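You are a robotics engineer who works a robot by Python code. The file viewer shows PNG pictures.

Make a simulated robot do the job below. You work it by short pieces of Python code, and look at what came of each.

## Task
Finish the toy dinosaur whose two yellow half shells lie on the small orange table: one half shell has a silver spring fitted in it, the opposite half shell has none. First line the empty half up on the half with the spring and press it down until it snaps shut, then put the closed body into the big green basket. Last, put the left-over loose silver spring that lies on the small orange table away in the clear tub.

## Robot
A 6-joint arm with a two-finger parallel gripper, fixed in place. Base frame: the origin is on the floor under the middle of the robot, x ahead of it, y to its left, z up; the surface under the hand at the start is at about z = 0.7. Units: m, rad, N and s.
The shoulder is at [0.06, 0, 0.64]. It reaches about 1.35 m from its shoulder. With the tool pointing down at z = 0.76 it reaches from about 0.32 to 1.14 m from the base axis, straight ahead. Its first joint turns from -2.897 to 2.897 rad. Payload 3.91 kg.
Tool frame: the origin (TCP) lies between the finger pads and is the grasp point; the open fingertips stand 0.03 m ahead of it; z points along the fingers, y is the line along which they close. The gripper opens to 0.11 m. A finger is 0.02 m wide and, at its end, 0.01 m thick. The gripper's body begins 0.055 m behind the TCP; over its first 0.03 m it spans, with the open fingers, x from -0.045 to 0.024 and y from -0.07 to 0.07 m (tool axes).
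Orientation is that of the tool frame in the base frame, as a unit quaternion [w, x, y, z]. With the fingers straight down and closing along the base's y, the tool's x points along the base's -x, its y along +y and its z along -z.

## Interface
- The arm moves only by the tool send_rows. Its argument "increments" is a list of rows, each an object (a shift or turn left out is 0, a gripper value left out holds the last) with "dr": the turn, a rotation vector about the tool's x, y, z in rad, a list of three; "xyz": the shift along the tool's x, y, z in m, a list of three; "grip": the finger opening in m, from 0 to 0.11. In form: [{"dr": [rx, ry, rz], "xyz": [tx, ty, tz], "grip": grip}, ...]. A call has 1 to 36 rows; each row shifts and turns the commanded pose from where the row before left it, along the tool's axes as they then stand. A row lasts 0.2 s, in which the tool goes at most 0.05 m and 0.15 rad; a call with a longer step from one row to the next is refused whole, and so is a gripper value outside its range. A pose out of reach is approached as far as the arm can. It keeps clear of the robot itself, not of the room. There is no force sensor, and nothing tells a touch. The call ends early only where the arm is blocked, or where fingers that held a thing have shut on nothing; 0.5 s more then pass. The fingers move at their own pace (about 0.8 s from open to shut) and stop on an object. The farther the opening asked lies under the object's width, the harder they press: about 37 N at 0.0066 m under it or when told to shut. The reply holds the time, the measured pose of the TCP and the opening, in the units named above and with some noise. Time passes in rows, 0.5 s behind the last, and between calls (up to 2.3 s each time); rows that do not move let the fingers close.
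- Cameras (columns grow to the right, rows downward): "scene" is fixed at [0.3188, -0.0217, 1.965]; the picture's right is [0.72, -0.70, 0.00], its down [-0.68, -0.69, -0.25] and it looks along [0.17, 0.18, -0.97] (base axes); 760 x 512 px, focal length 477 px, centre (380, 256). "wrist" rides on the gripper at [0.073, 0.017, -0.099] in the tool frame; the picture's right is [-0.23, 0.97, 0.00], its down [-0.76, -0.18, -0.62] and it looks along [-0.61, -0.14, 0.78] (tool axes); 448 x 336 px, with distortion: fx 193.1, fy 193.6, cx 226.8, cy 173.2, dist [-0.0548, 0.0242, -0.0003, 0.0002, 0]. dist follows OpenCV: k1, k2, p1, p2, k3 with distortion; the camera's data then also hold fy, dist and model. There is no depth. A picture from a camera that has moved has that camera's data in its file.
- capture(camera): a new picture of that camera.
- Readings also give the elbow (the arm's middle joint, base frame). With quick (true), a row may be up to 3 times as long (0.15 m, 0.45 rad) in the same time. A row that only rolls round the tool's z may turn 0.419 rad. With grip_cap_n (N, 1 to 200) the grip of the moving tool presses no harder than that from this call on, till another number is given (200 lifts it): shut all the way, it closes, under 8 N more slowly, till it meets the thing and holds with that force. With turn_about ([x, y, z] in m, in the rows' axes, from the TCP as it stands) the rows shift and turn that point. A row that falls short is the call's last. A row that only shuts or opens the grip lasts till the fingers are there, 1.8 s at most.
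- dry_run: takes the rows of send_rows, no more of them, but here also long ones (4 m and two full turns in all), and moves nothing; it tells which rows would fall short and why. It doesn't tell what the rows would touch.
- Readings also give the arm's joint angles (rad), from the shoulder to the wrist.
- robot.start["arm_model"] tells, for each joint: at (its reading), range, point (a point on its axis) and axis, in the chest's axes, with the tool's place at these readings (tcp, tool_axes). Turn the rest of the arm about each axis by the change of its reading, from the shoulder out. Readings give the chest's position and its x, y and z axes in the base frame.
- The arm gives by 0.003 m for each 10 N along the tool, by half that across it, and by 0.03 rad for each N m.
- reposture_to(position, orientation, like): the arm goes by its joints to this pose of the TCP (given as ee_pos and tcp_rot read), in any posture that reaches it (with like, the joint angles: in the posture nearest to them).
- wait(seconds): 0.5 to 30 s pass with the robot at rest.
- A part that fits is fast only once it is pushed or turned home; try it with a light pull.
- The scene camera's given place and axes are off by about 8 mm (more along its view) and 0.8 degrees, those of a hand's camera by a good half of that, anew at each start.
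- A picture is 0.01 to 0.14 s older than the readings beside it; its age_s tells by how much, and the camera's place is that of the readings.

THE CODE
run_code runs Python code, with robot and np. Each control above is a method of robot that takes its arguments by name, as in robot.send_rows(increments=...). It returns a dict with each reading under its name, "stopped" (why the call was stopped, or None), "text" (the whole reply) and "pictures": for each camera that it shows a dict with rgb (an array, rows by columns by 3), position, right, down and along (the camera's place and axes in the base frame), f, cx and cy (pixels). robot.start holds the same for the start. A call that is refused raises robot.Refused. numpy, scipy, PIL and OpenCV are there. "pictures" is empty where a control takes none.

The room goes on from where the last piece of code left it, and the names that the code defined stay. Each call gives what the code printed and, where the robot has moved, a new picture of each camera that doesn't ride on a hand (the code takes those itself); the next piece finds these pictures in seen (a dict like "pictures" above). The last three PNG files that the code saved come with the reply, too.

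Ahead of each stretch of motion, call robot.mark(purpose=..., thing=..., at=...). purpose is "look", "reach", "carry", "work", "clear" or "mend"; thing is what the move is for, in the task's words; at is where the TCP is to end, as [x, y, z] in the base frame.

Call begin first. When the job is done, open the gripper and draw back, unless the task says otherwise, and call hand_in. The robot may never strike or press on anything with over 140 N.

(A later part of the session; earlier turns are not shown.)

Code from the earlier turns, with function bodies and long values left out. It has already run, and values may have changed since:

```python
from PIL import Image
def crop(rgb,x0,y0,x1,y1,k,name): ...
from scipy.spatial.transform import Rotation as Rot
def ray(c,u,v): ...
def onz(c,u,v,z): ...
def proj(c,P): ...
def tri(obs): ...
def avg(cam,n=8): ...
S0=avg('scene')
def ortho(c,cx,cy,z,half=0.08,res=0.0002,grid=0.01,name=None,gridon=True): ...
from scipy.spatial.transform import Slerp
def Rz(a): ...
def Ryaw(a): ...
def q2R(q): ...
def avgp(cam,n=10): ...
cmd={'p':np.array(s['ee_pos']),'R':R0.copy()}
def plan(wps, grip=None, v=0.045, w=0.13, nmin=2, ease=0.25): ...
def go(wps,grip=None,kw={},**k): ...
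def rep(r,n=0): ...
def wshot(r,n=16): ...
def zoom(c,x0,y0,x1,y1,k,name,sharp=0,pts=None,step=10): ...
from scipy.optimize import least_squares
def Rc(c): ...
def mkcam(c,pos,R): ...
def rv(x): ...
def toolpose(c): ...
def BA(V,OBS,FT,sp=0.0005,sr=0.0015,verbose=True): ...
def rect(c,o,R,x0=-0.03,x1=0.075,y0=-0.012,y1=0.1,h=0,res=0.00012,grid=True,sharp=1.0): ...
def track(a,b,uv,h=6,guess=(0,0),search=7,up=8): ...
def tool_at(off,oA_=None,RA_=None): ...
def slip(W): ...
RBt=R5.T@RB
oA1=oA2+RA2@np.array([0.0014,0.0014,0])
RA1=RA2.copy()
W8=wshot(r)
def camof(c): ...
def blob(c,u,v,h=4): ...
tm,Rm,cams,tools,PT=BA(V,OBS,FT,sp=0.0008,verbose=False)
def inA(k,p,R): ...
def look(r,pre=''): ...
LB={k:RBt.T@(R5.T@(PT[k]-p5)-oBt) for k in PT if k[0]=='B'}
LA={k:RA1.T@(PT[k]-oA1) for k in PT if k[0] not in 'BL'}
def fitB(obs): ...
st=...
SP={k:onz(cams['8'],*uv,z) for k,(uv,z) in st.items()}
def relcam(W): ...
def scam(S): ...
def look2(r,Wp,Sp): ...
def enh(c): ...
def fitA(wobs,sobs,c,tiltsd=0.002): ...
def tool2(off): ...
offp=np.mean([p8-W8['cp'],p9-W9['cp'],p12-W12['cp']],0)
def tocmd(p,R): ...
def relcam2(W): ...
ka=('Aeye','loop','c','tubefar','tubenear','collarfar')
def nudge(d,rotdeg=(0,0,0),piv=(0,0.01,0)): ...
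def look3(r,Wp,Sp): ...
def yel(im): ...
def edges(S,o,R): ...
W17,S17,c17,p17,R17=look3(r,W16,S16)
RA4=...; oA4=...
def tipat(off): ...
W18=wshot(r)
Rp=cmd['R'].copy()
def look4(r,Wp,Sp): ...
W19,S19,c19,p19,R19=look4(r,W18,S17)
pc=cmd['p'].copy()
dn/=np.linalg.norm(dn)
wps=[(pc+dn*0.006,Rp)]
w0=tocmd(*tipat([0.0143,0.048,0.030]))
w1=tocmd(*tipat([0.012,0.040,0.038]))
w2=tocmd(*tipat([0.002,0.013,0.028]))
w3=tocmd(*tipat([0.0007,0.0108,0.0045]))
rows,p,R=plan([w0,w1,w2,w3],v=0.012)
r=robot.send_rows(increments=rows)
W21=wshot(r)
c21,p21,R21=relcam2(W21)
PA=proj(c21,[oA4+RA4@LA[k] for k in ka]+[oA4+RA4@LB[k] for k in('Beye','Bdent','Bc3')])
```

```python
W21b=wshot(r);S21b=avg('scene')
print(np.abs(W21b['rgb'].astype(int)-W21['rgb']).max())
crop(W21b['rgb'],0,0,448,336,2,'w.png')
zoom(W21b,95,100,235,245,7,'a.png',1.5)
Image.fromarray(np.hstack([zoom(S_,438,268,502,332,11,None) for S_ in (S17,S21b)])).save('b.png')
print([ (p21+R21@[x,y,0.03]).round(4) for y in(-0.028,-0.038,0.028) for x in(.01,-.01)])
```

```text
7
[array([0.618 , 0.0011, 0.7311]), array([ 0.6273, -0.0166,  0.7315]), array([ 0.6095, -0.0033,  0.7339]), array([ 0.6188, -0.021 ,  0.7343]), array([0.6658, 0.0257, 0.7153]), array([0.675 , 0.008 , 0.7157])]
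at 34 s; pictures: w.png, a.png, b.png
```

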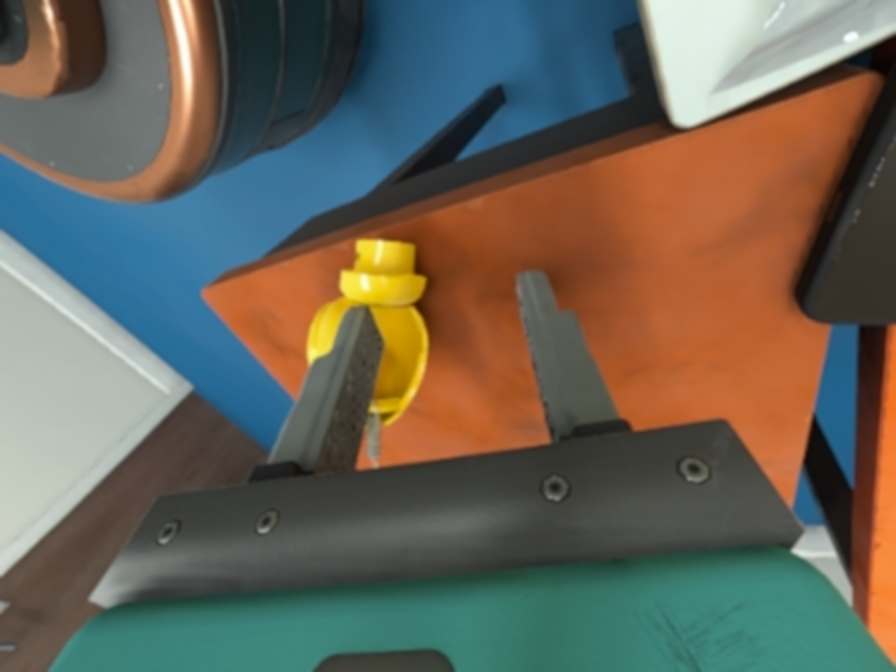

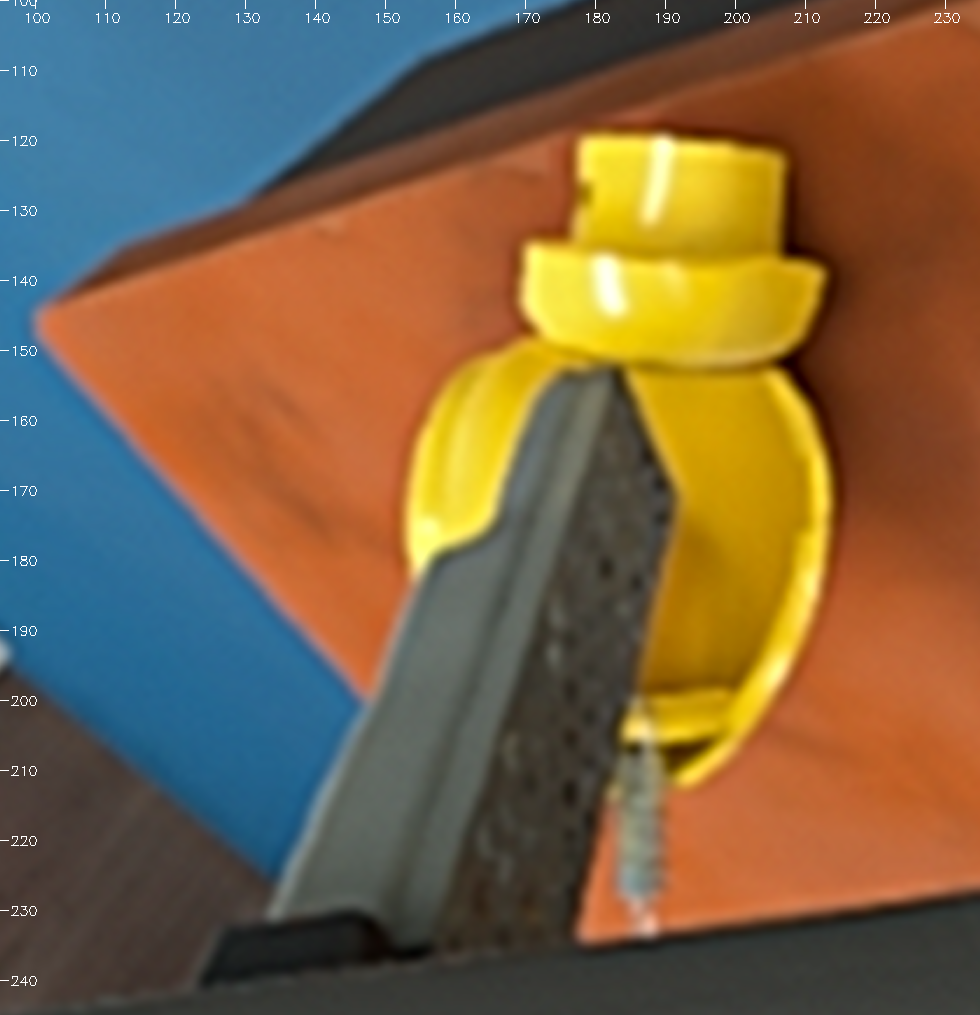

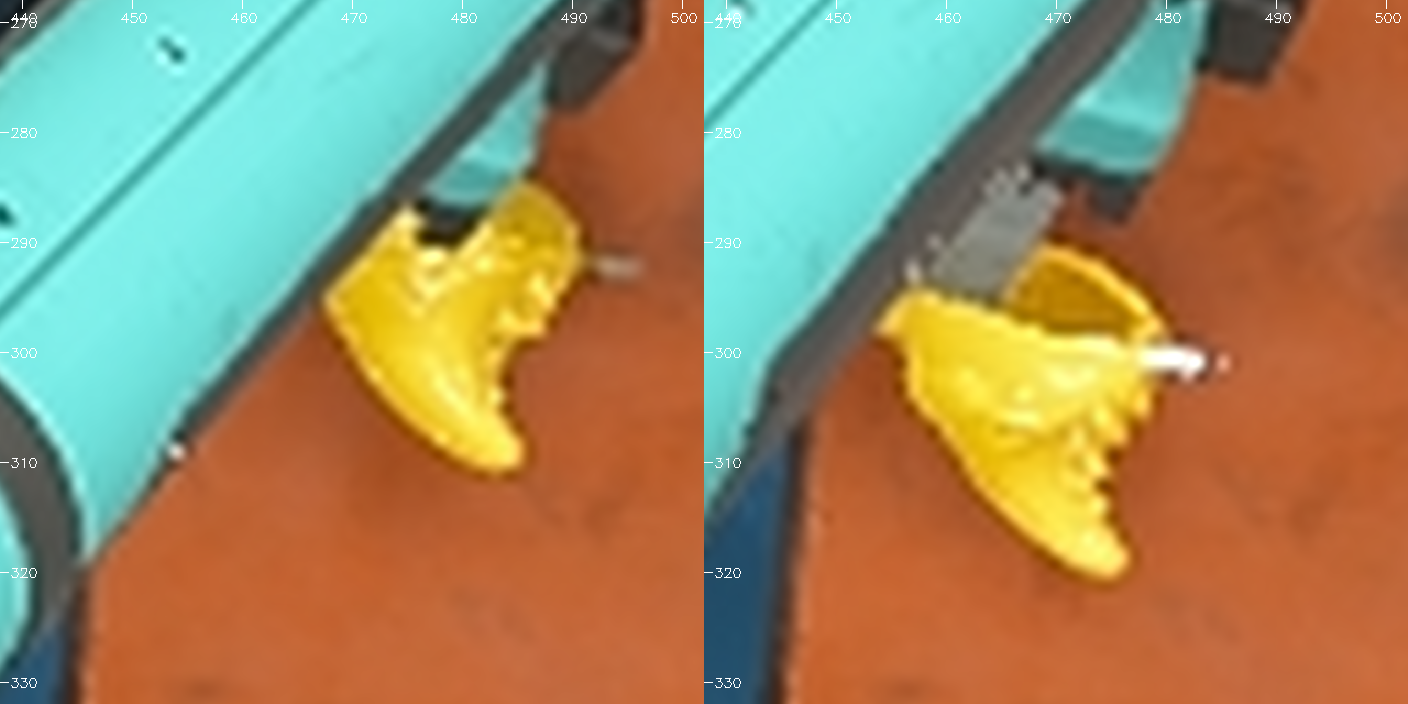

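```python
# better scene camera from known points
SO=[(PT['Aeye'],(460.1,283.8)),(PT['Beye'],(564,304.8)),(PT['loop'],(495.2,292.9)),(PT['post'],(485.3,290.7)),((PT['L1']+PT['L2'])/2,(530.2,310.3)),(SP['corner'],(444.8,346.4)),(oA1+RA1@LA['tip'],(483,309.8))]
def sc_(x): return mkcam(S0,S0['position']+x[:3],rv(x[3:])@Rc(S0))
so=least_squares(lambda x:np.concatenate([(proj(sc_(x),P)[0]-uv)/0.5 for P,uv in SO]+[x[:3]/[.008,.008,.02],x[3:]/0.014]),np.zeros(6),x_scale=0.01);print(so.x,so.fun[:-6]*.5);SX=so.x
def scam2(S): return mkcam(S,S['position']+SX[:3],rv(SX[3:])@Rc(S))
L={'Beye':LB['Beye'],'Aeye':np.array([0,0.0063,-0.011]),'tube':np.zeros(3),'coll':np.array([0,0.0125,0]),'post':np.array([0.0037,0.0715,0]),'loop':LA['loop'],'tip':LA['tip']}
def fitbody(obs,x0,o0=None,R0_=None):
    o0=oA4 if o0 is None else o0;R0_=RA4 if R0_ is None else R0_
    def res(x): return np.concatenate([(proj(c,o0+x[:3]+R0_@rv(x[3:])@L[k])[0]-uv)/sd for c,k,uv,sd in obs])
    so=least_squares(res,x0,x_scale=[.001]*3+[.02]*3);print(so.fun.round(1));return o0+so.x[:3],R0_@rv(so.x[3:])
s21=scam2(S21b)
oC,RC=fitbody([(c21,'Beye',(178.3,127.7),.5),(c21,'tube',(192.5,120.7),.7),(c21,'coll',(191.4,136.5),.7),(c21,'post',(186.3,202.8),.7),(c21,'loop',(187,231),1),(s21,'tip',(475.5,319.6),.5),(s21,'loop',(484.6,301),.5)],np.r_[-0.025,-0.012,0,0,1.1,0])
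print(oC,RC)
for k in L:print(k,oC+RC@L[k])
for y in(-0.028,-0.038):
    for x in(.01,-.01):print('finger corner in body',RC.T@(p21+R21@[x,y,0.03]-oC)*1e3)
print('tool axes in body',(RC.T@R21).T)
ortho(s21,0.63,-0.03,0.70,0.12,0.00025,0.02,'a.png');
```

```text
[ 0.0031  0.0014 -0.0591  0.0091 -0.0098 -0.0157] [-0.5461  0.3806  0.4653 -0.2835 -0.2611  0.2033 -0.1356  0.3843 -0.2606
  0.0859  0.1066 -1.731   0.6197  0.9543]
[ 0.  -0.2 -0.1 -0.4  0.1  0.2  0.1  0.6  0.2  0.   0.   0.1 -0.1  0.6]
[0.6151 0.0164 0.7117] [[-0.5933  0.2348 -0.77  ]
 [-0.5184 -0.8432  0.1423]
 [-0.6159  0.4836  0.622 ]]
Beye [0.6083 0.0128 0.7216]
Aeye [0.6251 0.0095 0.7079]
tube [0.6151 0.0164 0.7117]
coll [0.6181 0.0058 0.7177]
post [ 0.6297 -0.0458  0.744 ]
loop [ 0.6388 -0.0641  0.7594]
tip [ 0.6004 -0.0804  0.7156]
finger corner in body [-5.7266 22.9583  7.6798]
finger corner in body [-2.3091 40.2721 -1.7304]
finger corner in body [-0.1214 26.0314 15.3698]
finger corner in body [ 3.2962 43.3453  5.9597]
tool axes in body [[-0.1709 -0.8657  0.4705]
 [-0.5605 -0.3073 -0.769 ]
 [ 0.8103 -0.3951 -0.4327]]
at 34 s; pictures: a.png
```

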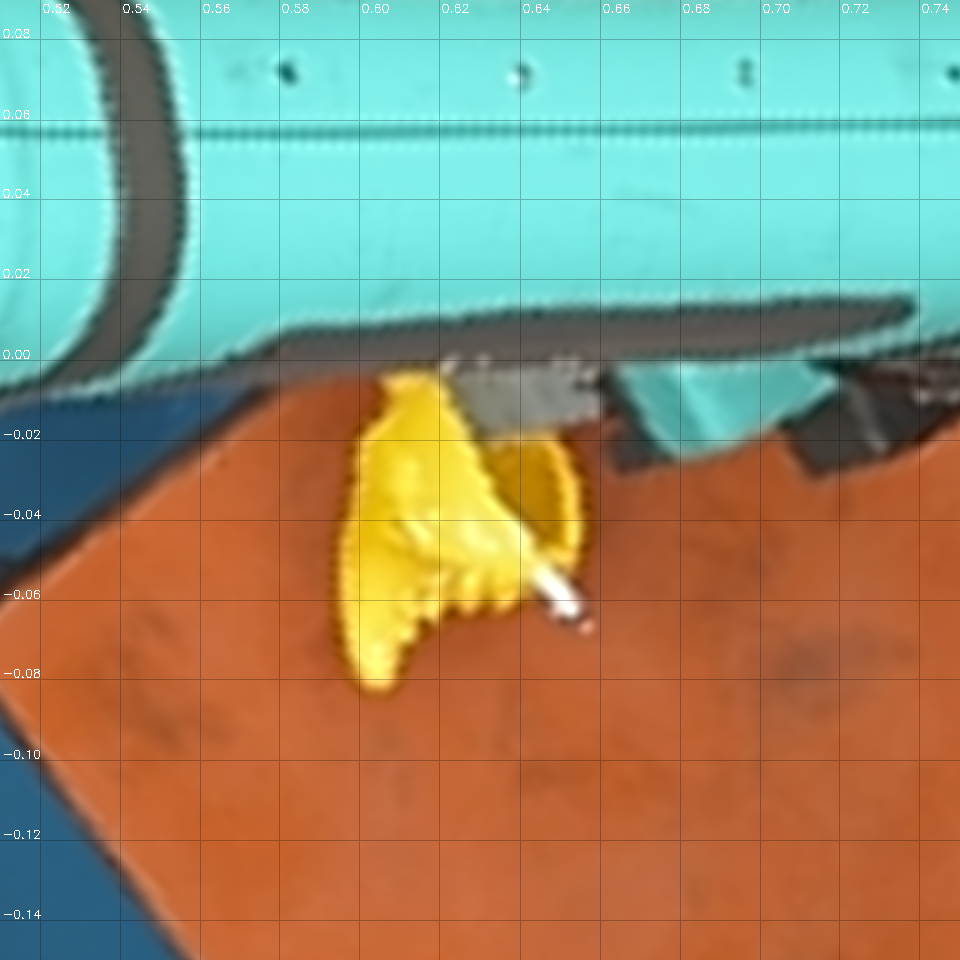

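```python
p=cmd['p']-cmd['R'][:,2]*0.040
robot.mark(purpose='mend',thing='closed body, finger drawn out of its open side',at=p.tolist())
r=go([(p,cmd['R'])],v=0.008)
W22=wshot(r);S22=avg('scene');c22,p22,R22=relcam2(W22)
crop(W22['rgb'],0,0,448,336,2,'w.png')
zoom(W22,140,85,280,225,7,'a.png',1.5)
zoom(S22,438,258,512,332,11,'b.png');
```

```text
7 rows; stopped None t 36.3 pos [0.6643, 0.0146, 0.7898] err mm [ 0.6113 -0.9414 -0.8959] rot err [ 0.0009 -0.0021 -0.0032] open 0.056 q [-0.07, 0.176, 0.0, 1.901, -0.136, 1.318, 1.211]
cam ['corner', 'white', 'phone', 'c2'] [-0.002   0.0009 -0.0007  0.0002  0.0002 -0.0004] [-0.0317 -0.1031 -0.0784  0.078  -0.4415 -0.1788  0.3394  0.0229]
at 36 s; pictures: scene, w.png, a.png, b.png
```

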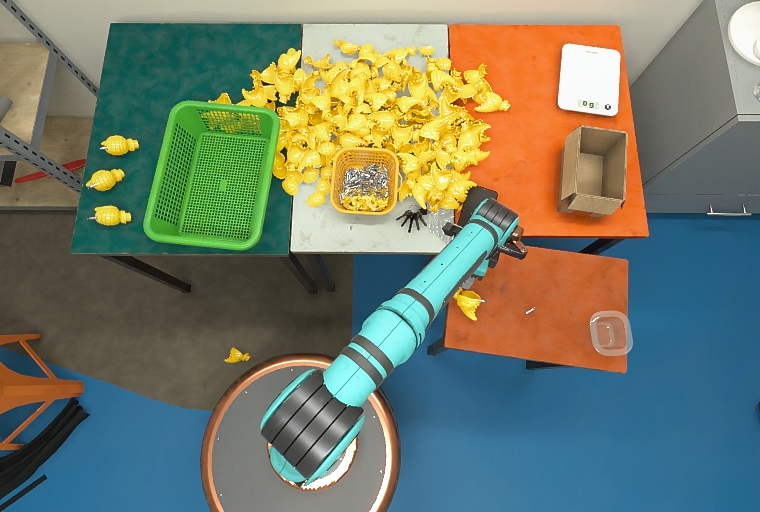

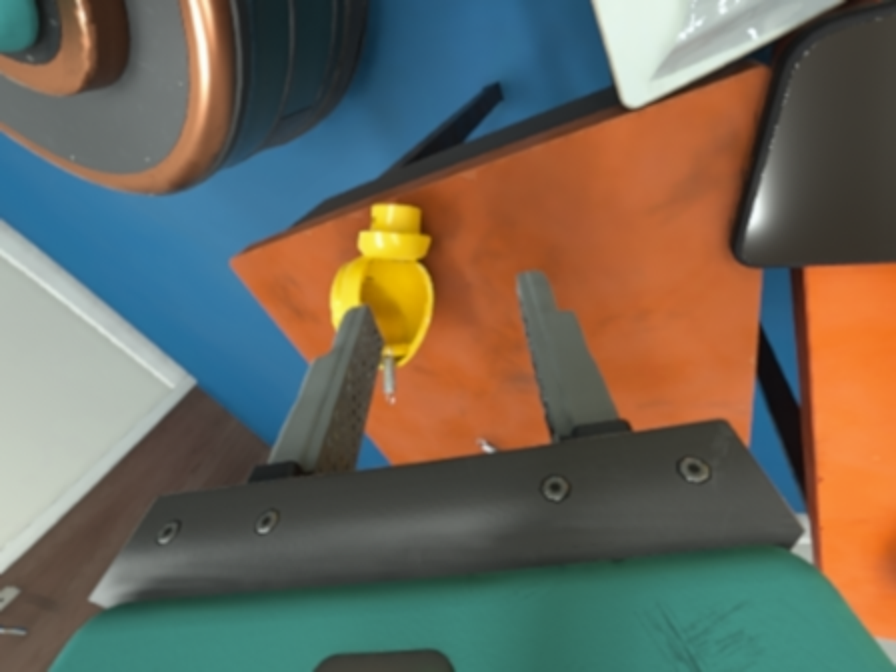

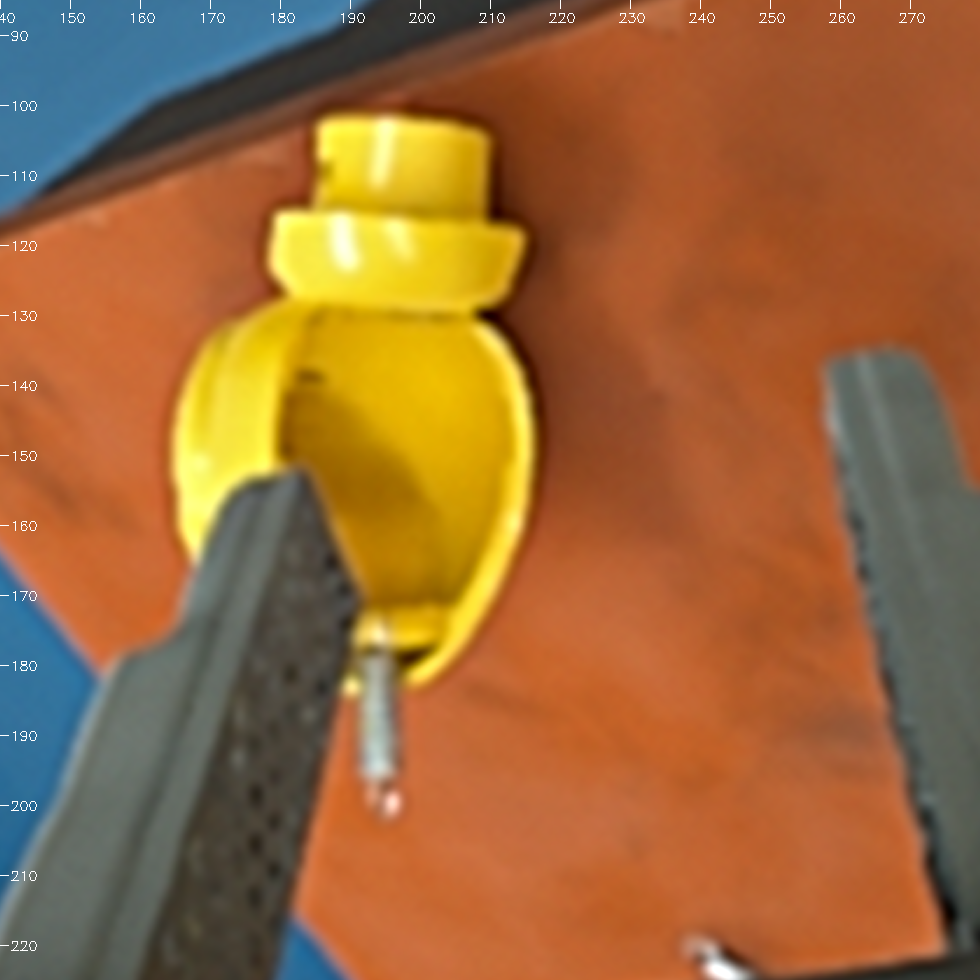

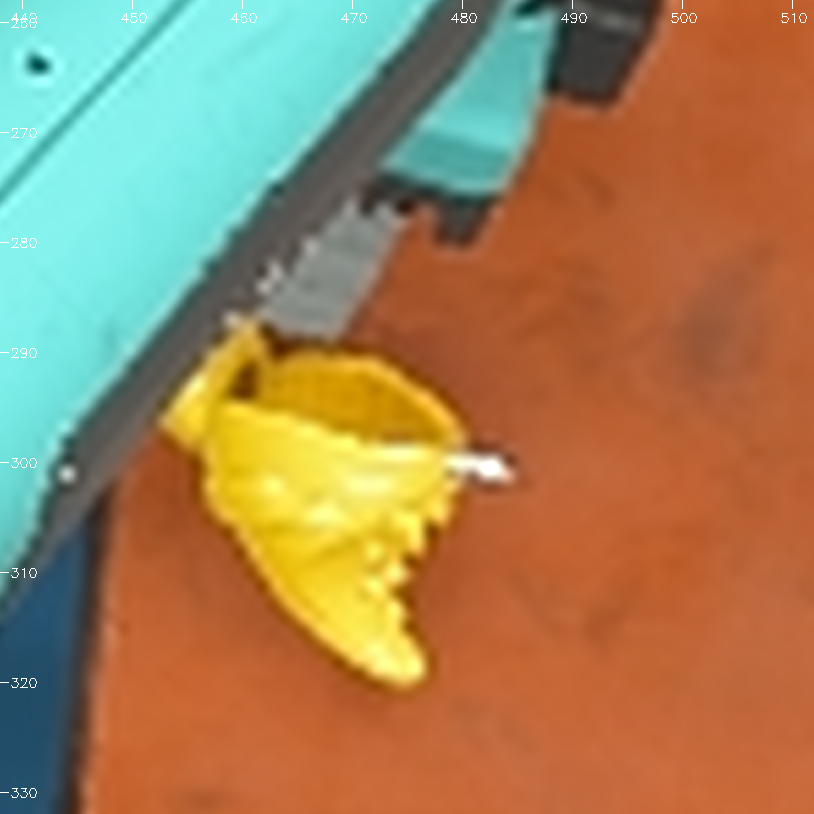

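```python
s22=scam2(S22)
oD,RD=fitbody([(c22,'Beye',(186.3,109),.5),(c22,'tube',(197.5,103.5),.7),(c22,'coll',(197.1,116.6),.7),(c22,'post',(194,174.7),.7),(c22,'loop',(194.7,198.5),1),(s22,'tip',(475.2,319.2),.5),(s22,'loop',(484.6,300.9),.7)],np.zeros(6),oC,RC)
print(oD,oD-oC,np.degrees(Rot.from_matrix(RC.T@RD).as_rotvec()))
for g in(0,0.001,0.002):
    a=proj(c17,oA4+RA4@np.array([LB['Beye'][0],LB['Beye'][1],LA['Aeye'][2]]))[0];b=proj(c17,oA4+RA4@(LB['Beye']+[0,0,g]))[0];print(g,b-a,'seen',np.array((223.18-223.32,162.23-149.48)))
Image.fromarray(np.hstack([zoom(enh(W17),198,135,253,190,10,None,1.5,step=5),zoom(W21b,163,110,218,165,10,None,2.5,step=5),zoom(W22,170,95,225,150,10,None,2.5,step=5)])).save('a.png')
seam=[oC+RC@np.array([x,y,0])/1e3 for x,y in((-11.8,0),(-11.8,11),(-17.7,12.5),(-12,23))]
Image.fromarray(np.hstack([zoom(W21b,163,110,218,165,12,None,2.5,step=5,pts=[(proj(c21,seam),(0,0,255))]),zoom(W22,170,150,225,205,12,None,2.5,step=5)])).save('b.png')
```

```text
[-0.1  0.   0.2 -0.8  0.   0.3 -0.5  0.1  0.3 -0.   0.2  0.1  0.9  0.2]
[0.6157 0.0175 0.714 ] [0.0006 0.0011 0.0023] [-2.3821 -1.1392 -1.5271]
0 [-0.5046 12.0375] seen [-0.14 12.75]
0.001 [-0.5324 12.7021] seen [-0.14 12.75]
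0.002 [-0.5605 13.375 ] seen [-0.14 12.75]
at 36 s; pictures: a.png, b.png
```

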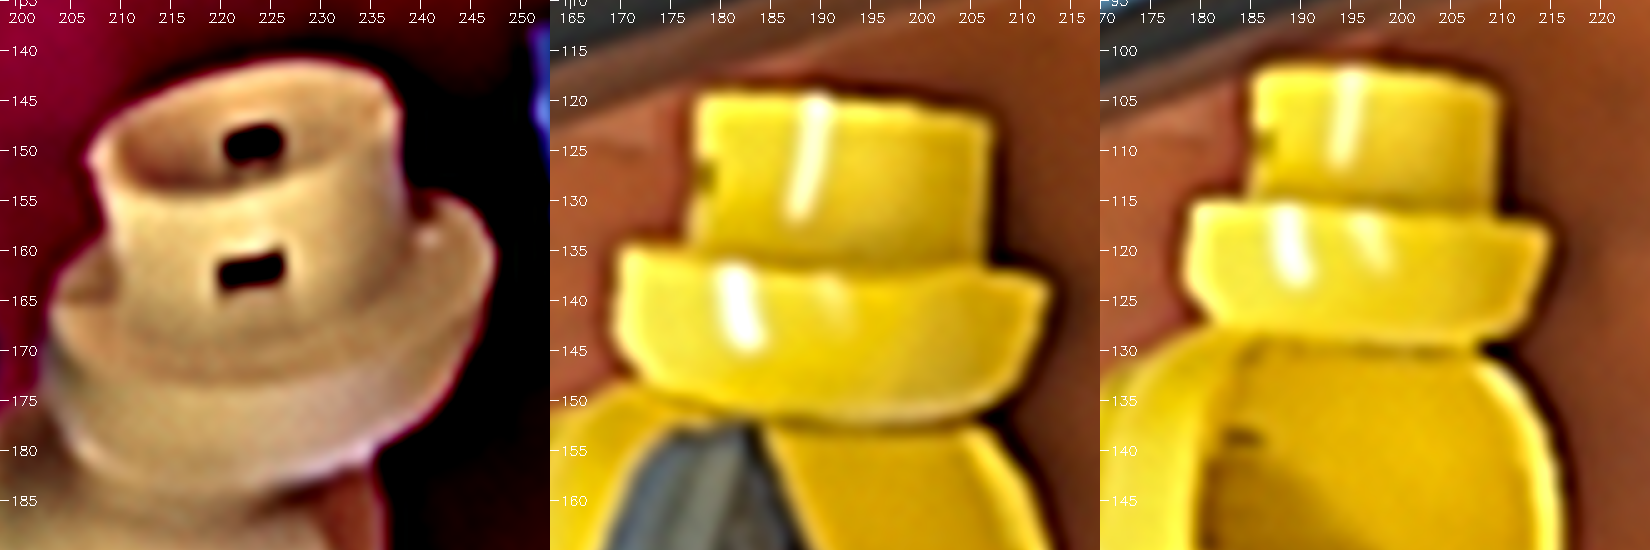

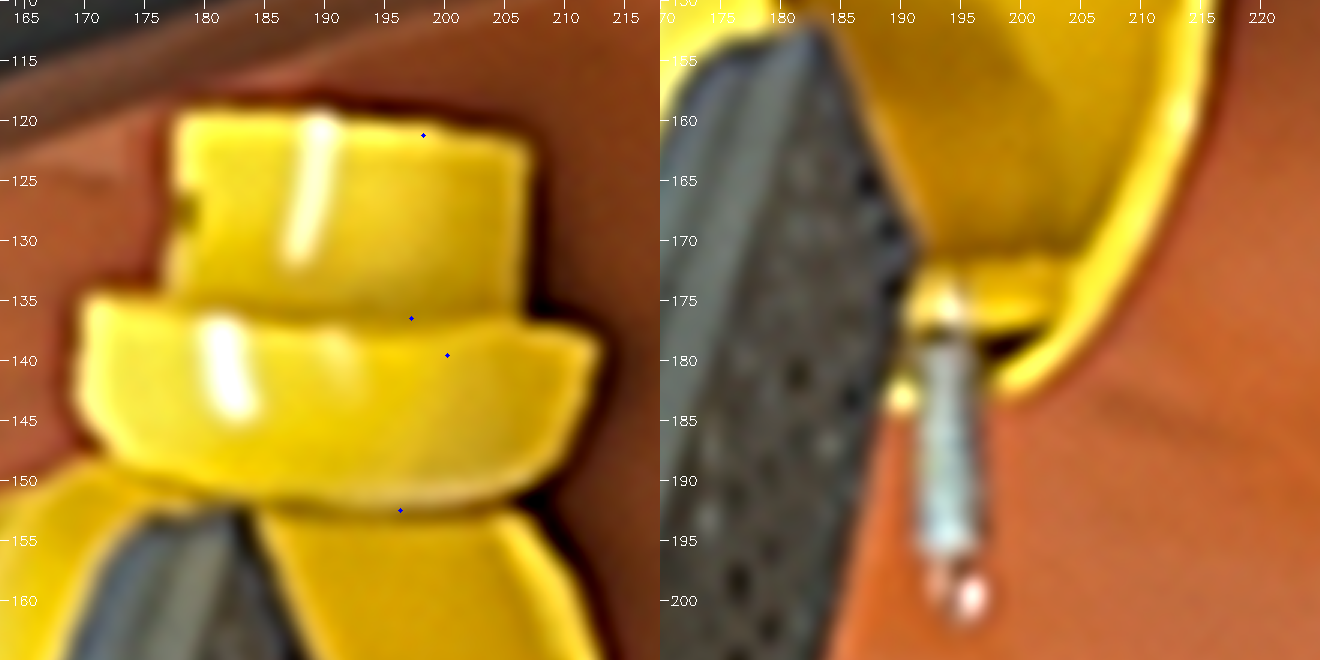

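```python
TIP=0.0318
def grasp_pose(o,R,h=0.0045,rho=8,pi=12,yc=0.0128,back=0,xc=0.0004):
    Q=R@rv(np.radians([0,-rho,0]))@rv(np.radians([-pi,0,0]));Rt=Q@RBt.T
    tip=o+R@[xc,yc,0]+Q@[0,0,h+back];return tip-Rt@[0,0,TIP],Rt
# rough body cloud
th=np.linspace(0,2*np.pi,40);cl=[]
for y,cx_,a,b in((0,0,12,12),(6,0,12,12),(12,0,18,18),(18,1,18.5,18),(23,2,16,15),(28,12,17,19),(35,18,22,25),(45,22,27,27),(55,25,29,27),(65,28,31,23),(73,29,32,14),(80,29,30,5)):
    cl+=[[cx_+a*np.cos(t),y,b*np.sin(t)] for t in th]
cl+=[[-4,y,s_*z] for y,z in((28,14),(35,18),(45,21),(55,21),(65,17),(75,9)) for s_ in(-1,1)]+[[0,y,0] for y in(80,90,100)]
cl=np.array(cl)/1e3
def clearance(p,R,op,P):
    q=(P-p)@R;d=np.stack([np.abs(q[:,0])-0.01,np.abs(np.abs(q[:,1])-(op/2+0.005))-0.005,q[:,2]-TIP],1)
    zmin=min((p+R@[x,y,TIP])[2] for x in(-.01,.01) for y in(-op/2-.01,op/2+.01))
    return np.linalg.norm(np.maximum(d,0),axis=1).min(),zmin
def walk(rows):
    p=cmd['p'].copy();R=cmd['R'].copy()
    for r_ in rows:
        p=p+R@r_.get('xyz',[0,0,0]);R=R@rv(r_.get('dr',[0,0,0]));yield p,R
pg,Rg=grasp_pose(oD,RD);print(pg,Rg.T,np.degrees(np.arccos(-Rg[2,2])),clearance(pg,Rg,0.045,oD+cl@RD.T))
pp,_=grasp_pose(oD,RD,back=0.018)
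Rmid=Slerp([0,1],Rot.from_matrix([cmd['R'],Rg]))(0.75).as_matrix();pm=np.array([0.603,0.009,0.768])-Rmid@[0,0,TIP]
rows,_,_=plan([(pm,Rmid),(pp,Rg)],grip=0.045,v=0.02)
for p,R in walk(rows):print(p,np.array(clearance(p,R,0.045,oD+cl@RD.T)))
print(robot.dry_run(increments=rows)['text'])
```

```text
[0.5973 0.0063 0.7488] [[-0.3913  0.8746 -0.2863]
 [ 0.7079  0.4849  0.5136]
 [ 0.588  -0.0017 -0.8089]] 36.01263723262027 (np.float64(0.0019229246146966316), np.float64(0.7034813930355344))
[0.6571 0.0155 0.7917] [0.0228 0.7524]
[0.6388 0.0152 0.7941] [0.0186 0.7572]
[0.6183 0.0142 0.796 ] [0.02  0.763]
[0.6028 0.0128 0.7969] [0.0256 0.7599]
[0.5929 0.0112 0.7971] [0.0273 0.7565]
[0.5885 0.0092 0.7914] [0.0215 0.748 ]
[0.5869 0.0071 0.7707] [0.0062 0.7258]
[0.5867 0.0063 0.7633] [0.0055 0.718 ]
every row is in reach
at 36 s; pictures: scene
```

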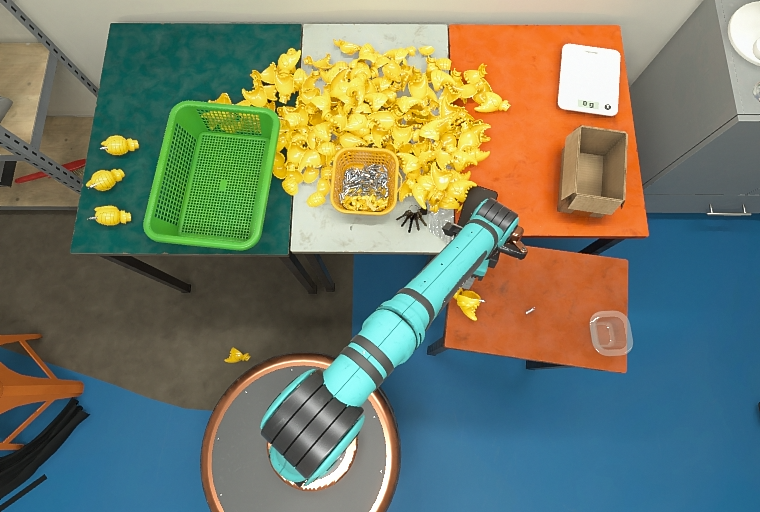

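```python
pp,_=grasp_pose(oD,RD,back=0.025)
robot.mark(purpose='reach',thing='closed body, by its upper half',at=pp.tolist())
r=go([(pm,Rmid),(pp,Rg)],grip=0.045,v=0.016)
W23=wshot(r);S23=avg('scene');c23=camof(W23);p23,R23=toolpose(W23);print(p23-cmd['p'],Rot.from_matrix(R23@cmd['R'].T).as_rotvec())
L['Aeye']=np.array([0,0.0063,-0.0096]);L['t1']=np.array([-0.0113,-0.0004,0]);L['t2']=np.array([0.0113,0.0004,0]);L['dent']=LB['Bdent'];L['c3']=LB['Bc3']
PA=proj(c23,[oD+RD@v for v in L.values()]);print(dict(zip(L,PA)))
crop(W23['rgb'],0,0,448,336,2,'w.png');zoom(W23,160,100,285,230,8,'a.png',1.5,pts=[(PA,(0,0,255))]);
```

```text
10 rows; stopped None t 38.8 pos [0.5833, 0.0061, 0.7679] err mm [ 0.6875 -0.221  -1.0664] rot err [-0.0015 -0.0038 -0.0039] open 0.0445 q [-0.017, -0.182, 0.0, 2.409, -0.056, 0.281, 1.134]
[-0.0007 -0.0019 -0.0003] [-0.0007 -0.0037 -0.0048]
{'Beye': array([220.7755, 129.5945]), 'Aeye': array([225.1481, 123.508 ]), 'tube': array([221.5344, 119.165 ]), 'coll': array([224.6552, 133.0414]), 'post': array([233.617 , 188.8942]), 'loop': array([243.0117, 207.8254]), 'tip': array([189.483 , 199.1712]), 't1': array([234.0972, 116.3692]), 't2': array([209.423 , 121.8839]), 'dent': array([220.8885, 191.6358]), 'c3': array([240.2851, 196.195 ])}
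at 39 s; pictures: scene, w.png, a.png
```

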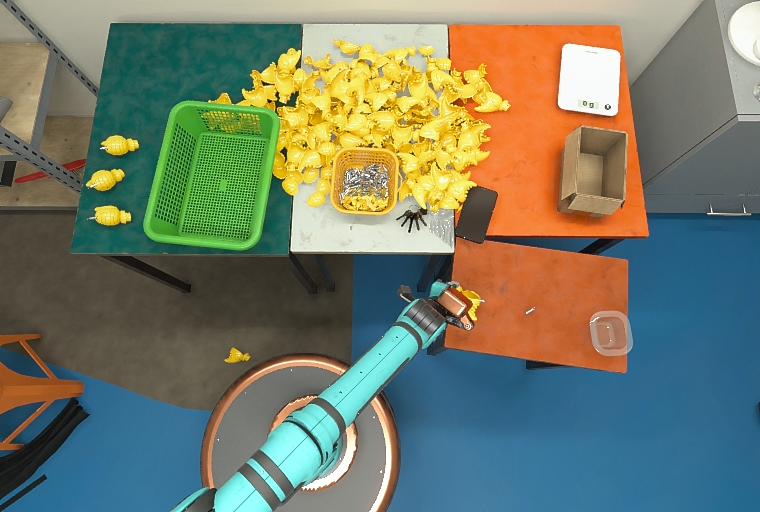

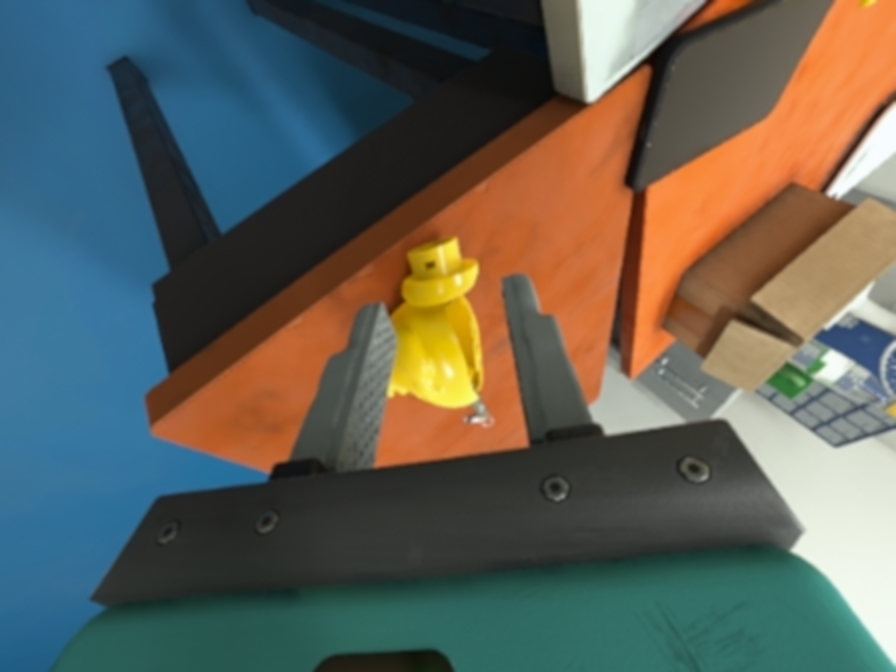

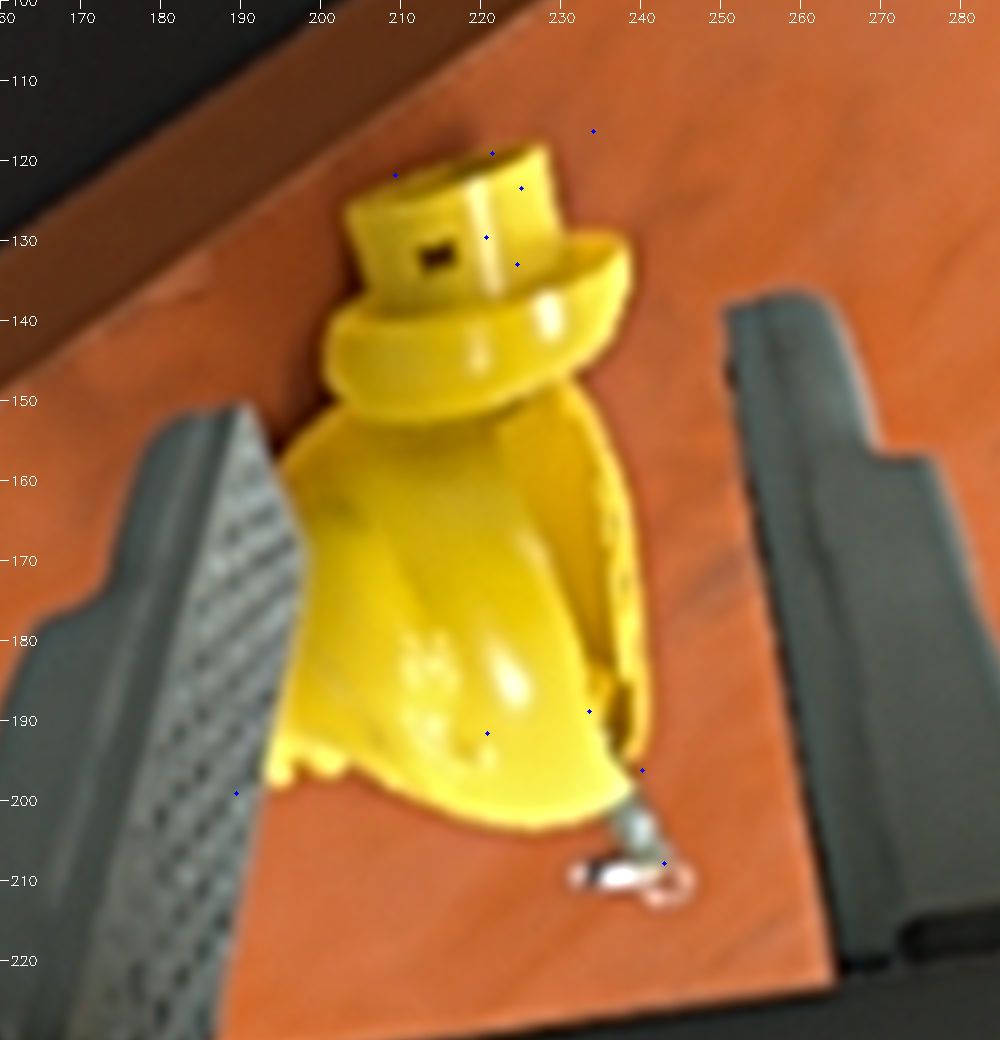

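```python
print(blob(W23,214.6,132,4))
print(proj(c23,SP['corner']),proj(c23,SP['white']),proj(c23,PT['L2']),proj(c23,PT['L1']),proj(c23,SP['chip']))
oE,RE=fitbody([(c22,'Beye',(186.3,109),1),(c22,'tube',(197.5,103.5),1),(c22,'coll',(197.1,116.6),1),(c22,'post',(194,174.7),1),(c22,'loop',(194.7,198.5),1.3),(s22,'tip',(475.2,319.2),.8),(s22,'loop',(484.6,300.9),.8),
 (c23,'Beye',blob(W23,214.6,132,4),.4),(c23,'t1',(227.8,118.5),.5),(c23,'t2',(203.7,125.7),.5),(c23,'loop',(243.2,209.8),.5),(c23,'c3',(239,198.5),.8)],np.zeros(6),oD,RD)
print(oE,oE-oD,np.degrees(Rot.from_matrix(RD.T@RE).as_rotvec()),RE[2])
for rho,pi_,h in((8,12,0.0045),(10,12,0.005),(11,12,0.0052)):
    pg,Rg2=grasp_pose(oE,RE,h=h,rho=rho,pi=pi_);print(rho,pg,np.degrees(Rot.from_matrix(R23.T@Rg2).as_rotvec()),R23.T@(pg-p23),clearance(pg,Rg2,0.0445,oE+cl@RE.T))
PA=proj(c23,[oE+RE@v for v in L.values()]+[oE+RE@[0.0177*np.cos(t),0.0125,0.0177*np.sin(t)] for t in th])
zoom(W23,160,100,285,230,8,'a.png',1.5,pts=[(PA,(0,0,255))]);zoom(W23,60,185,120,235,10,'b.png',1.5);
```

```text
(np.float64(214.39579476329016), np.float64(132.29145728643215))
[[ 81.7537 210.1056]] [[295.2377  49.1609]] [[242.2303 206.552 ]] [[233.2024 208.5349]] [[184.5451 133.9753]]
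[-0.8  1.4 -1.   1.4 -1.1  1.6 -1.3  1.2 -0.6  1.   2.3  1.4  1.1  0.6
  0.5 -1.3 -0.9 -0.3  0.6 -0.9 -0.2 -0.7 -0.2 -1.3]
[0.6135 0.0127 0.7097] [-0.0023 -0.0048 -0.0043] [1.6733 0.6508 3.8196] [-0.5915  0.4997  0.6328]
8 [0.5948 0.0032 0.7448] [ 0.2089 -1.9144 -3.8073] [ 0.0009 -0.0038  0.0269] (np.float64(0.0018472663963939315), np.float64(0.7001120795257282))
10 [0.5954 0.0039 0.7458] [ 2.158  -1.9508 -3.3586] [ 0.0009 -0.0025  0.0264] (np.float64(0.0017849824190972821), np.float64(0.7014390559738344))
11 [0.5957 0.0042 0.7463] [ 3.1325 -1.9689 -3.1339] [ 0.001  -0.0019  0.0262] (np.float64(0.0018108224019267218), np.float64(0.7020723542169861))
at 39 s; pictures: a.png, b.png
```

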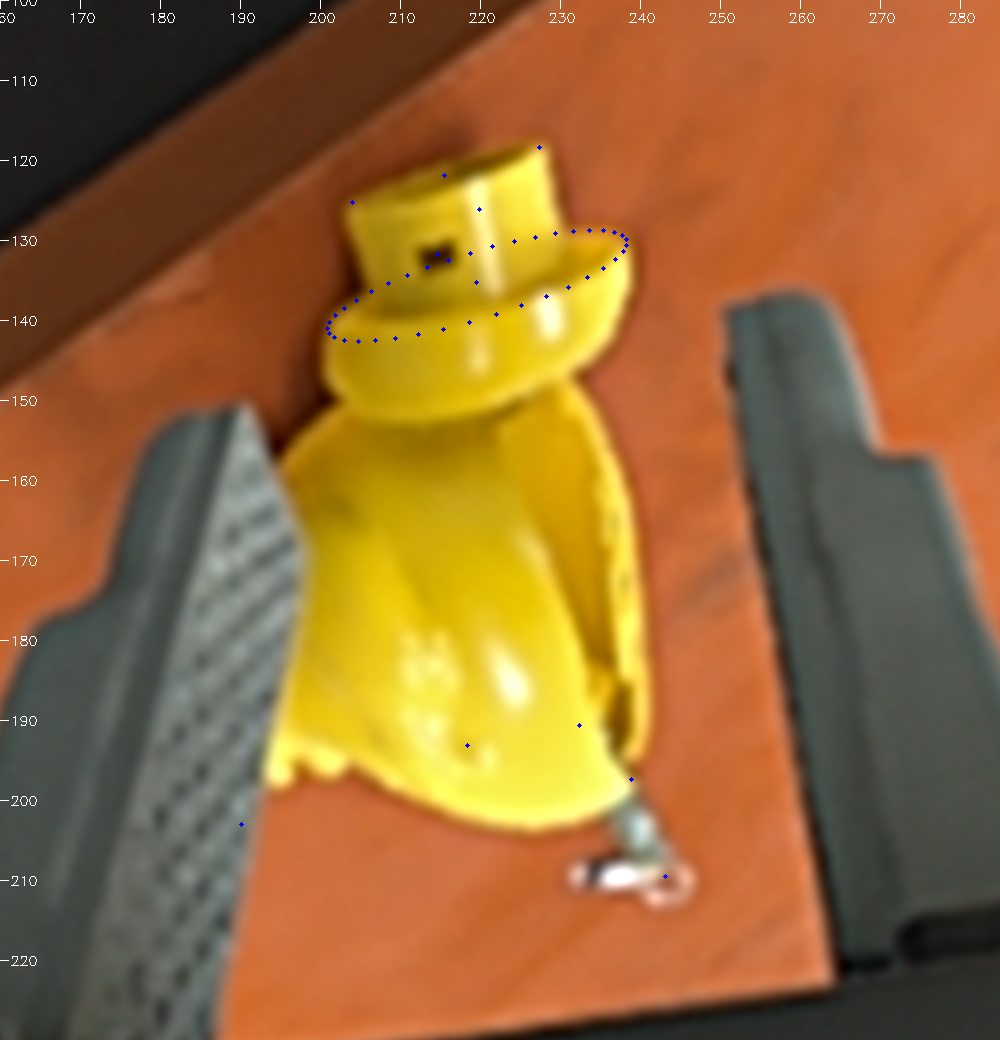

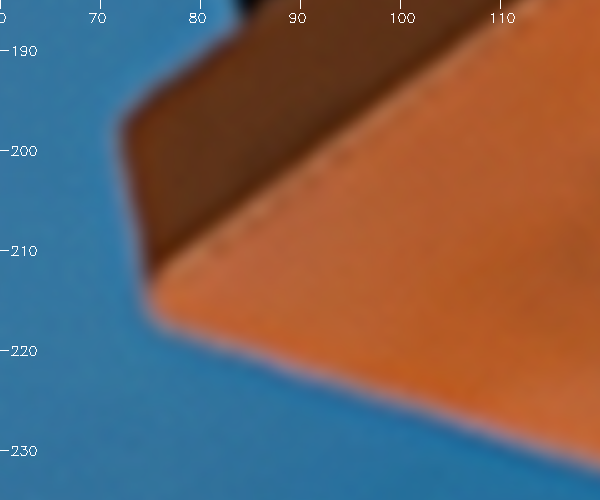

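```python
so23={'corner':(75.7,215.0),'chip':(181,135.5),'white':(293.5,49.5)}
zoom(W23,275,25,345,105,10,'b.png',1.5);zoom(W8,305,25,440,170,6,'c.png',1.5,pts=[([v[0] for v in st.values()],(0,0,255))])
def cam23(x):
    R=rv(x[3:6])@R23;p=p23+x[:3];return mkcam(W23,p+R@tm,R@Rm),p,R
def res(x):
    c=cam23(x)[0];o=[(proj(c,onz(cams['8'],*st[k][0],0.6995+x[6]))[0]-uv)/(0.7 if k=='corner' else 1.2) for k,uv in so23.items()]
    o+=[(proj(c,PT['L1'])[0]-(232.6,209.5))/0.7,x[:3]/0.002,x[3:6]/0.003,[x[6]/0.001]]
    ob=oE+x[7:10];Rb=RE@rv(x[10:13]);cc=mkcam(W22,c22['position']+x[13:16],Rc(c22));o+=[x[13:16]/0.001]
    for c_,k,uv,sd in [(cc,'Beye',(186.3,109),.5),(cc,'tube',(197.5,103.5),.7),(cc,'coll',(197.1,116.6),.7),(cc,'post',(194,174.7),.7),(cc,'loop',(194.7,198.5),1),(s22,'tip',(475.2,319.2),.8),(s22,'loop',(484.6,300.9),.8),(c,'Beye',(214.4,132.3),.4),(c,'t1',(227.8,118.5),.5),(c,'t2',(203.7,125.7),.5),(c,'loop',(243.2,209.8),.5),(c,'c3',(239,198.5),.8)]:
        o.append((proj(c_,ob+Rb@L[k])[0]-uv)/sd)
    return np.concatenate(o)
so=least_squares(res,np.zeros(16),x_scale=0.001);print(so.x,so.fun.round(1))
c23b,p23b,R23b=cam23(so.x);oF=oE+so.x[7:10];RF=RE@rv(so.x[10:13]);print(oF,'collar bottom',(oF+RF@[0,0.0125,0])[2]-0.0177*np.sqrt(1-RF[2,1]**2))
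for rho,pi_,h in((8,12,0.0045),(9,12,0.005),(11,12,0.0052)):
    pg,Rg2=grasp_pose(oF,RF,h=h,rho=rho,pi=pi_);print(rho,pg,np.degrees(Rot.from_matrix(R23b.T@Rg2).as_rotvec()),R23b.T@(pg-p23b),clearance(pg,Rg2,0.0445,oF+cl@RF.T))
```

```text
[ 0.0027  0.0008 -0.002   0.     -0.002  -0.0012 -0.0016  0.0006  0.0022
  0.0006 -0.0136 -0.0114 -0.0083 -0.0001  0.0001  0.0002] [ 0.6 -0.8 -0.2  0.9 -0.   0.3 -0.1  0.7  1.3  0.4 -1.   0.  -0.7 -0.4
 -1.6 -0.1  0.1  0.2 -0.  -0.1 -0.2 -0.4 -0.2  0.3 -0.   0.1  0.7  0.2
  1.7  0.6  0.8 -0.3  0.6 -0.2 -0.5 -0.2 -0.2 -0.7 -0.4  0.9 -0.  -0.1]
[0.6141 0.0148 0.7103] collar bottom 0.7008833159778567
8 [0.5959 0.005  0.7456] [ 0.8564 -0.997  -3.3645] [ 0.0016 -0.003   0.0237] (np.float64(0.0018472663963939565), np.float64(0.7008648175442664))
9 [0.5961 0.0054 0.7463] [ 1.8327 -1.0127 -3.1481] [ 0.0016 -0.0024  0.0232] (np.float64(0.0017966486836028233), np.float64(0.7017374978865907))
11 [0.5969 0.006  0.747 ] [ 3.7853 -1.044  -2.7146] [ 0.0016 -0.0011  0.0231] (np.float64(0.0018108224019268027), np.float64(0.7028514571738802))
at 39 s; pictures: b.png, c.png
```

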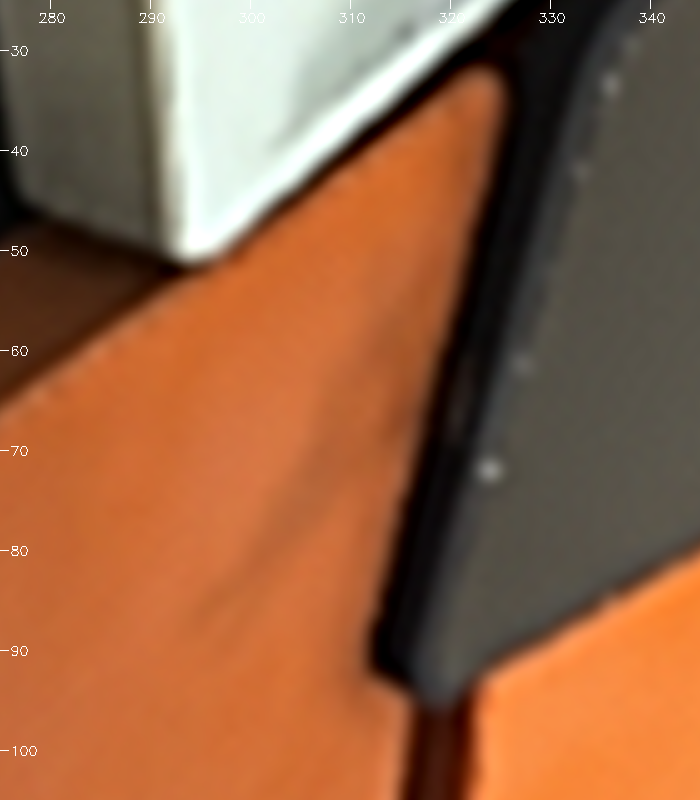

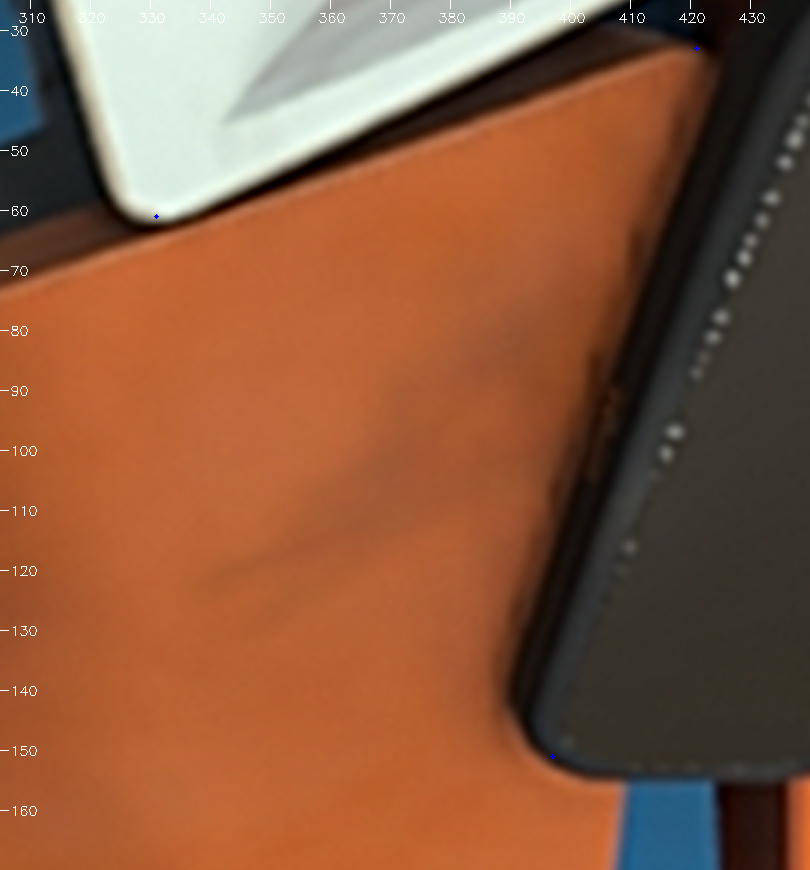

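```python
pg,Rg2=grasp_pose(oF,RF);pq,_=grasp_pose(oF,RF,back=0.014)
def rel(p,R,pe,Re): return cmd['p']+cmd['R']@Re.T@(p-pe),cmd['R']@Re.T@R
wps=[rel(pq,Rg2,p23b,R23b),rel(pg,Rg2,p23b,R23b)]
robot.mark(purpose='reach',thing='closed body, by its upper half',at=wps[-1][0].tolist())
r=go(wps,v=0.008)
W24=wshot(r);p,R=toolpose(W24);p24=p+(p23b-p23);R24=R23b@R23.T@R;c24=mkcam(W24,p24+R24@tm,R24@Rm);print('off target, tool axes',Rg2.T@(p24-pg)*1e3)
cg=mkcam(W24,pg+Rg2@tm,Rg2@Rm);e=proj(cg,oF+RF@L['Beye'])[0];print(e,proj(c24,oF+RF@L['Beye']),blob(W24,*e,5))
PA=proj(cg,[oF+RF@v for v in L.values()]+[oF+RF@[0.0177*np.cos(t),0.0125,0.0177*np.sin(t)] for t in th])
zoom(W24,160,110,285,240,8,'a.png',1.5,pts=[(PA,(0,0,255))]);
```

```text
5 rows; stopped None t 40.3 pos [0.5945, 0.0066, 0.748] err mm [0.689  0.4142 0.211 ] rot err [-0.0018 -0.0043 -0.0016] open 0.0445 q [-0.028, -0.138, 0.0, 2.41, -0.19, 0.244, 1.213]
off target, tool axes [ 0.1036  1.4476 -0.4411]
[218.6048 147.2527] [[216.7862 147.4293]] (np.float64(217.37893807046814), np.float64(145.1736186083031))
at 40 s; pictures: scene, a.png
```

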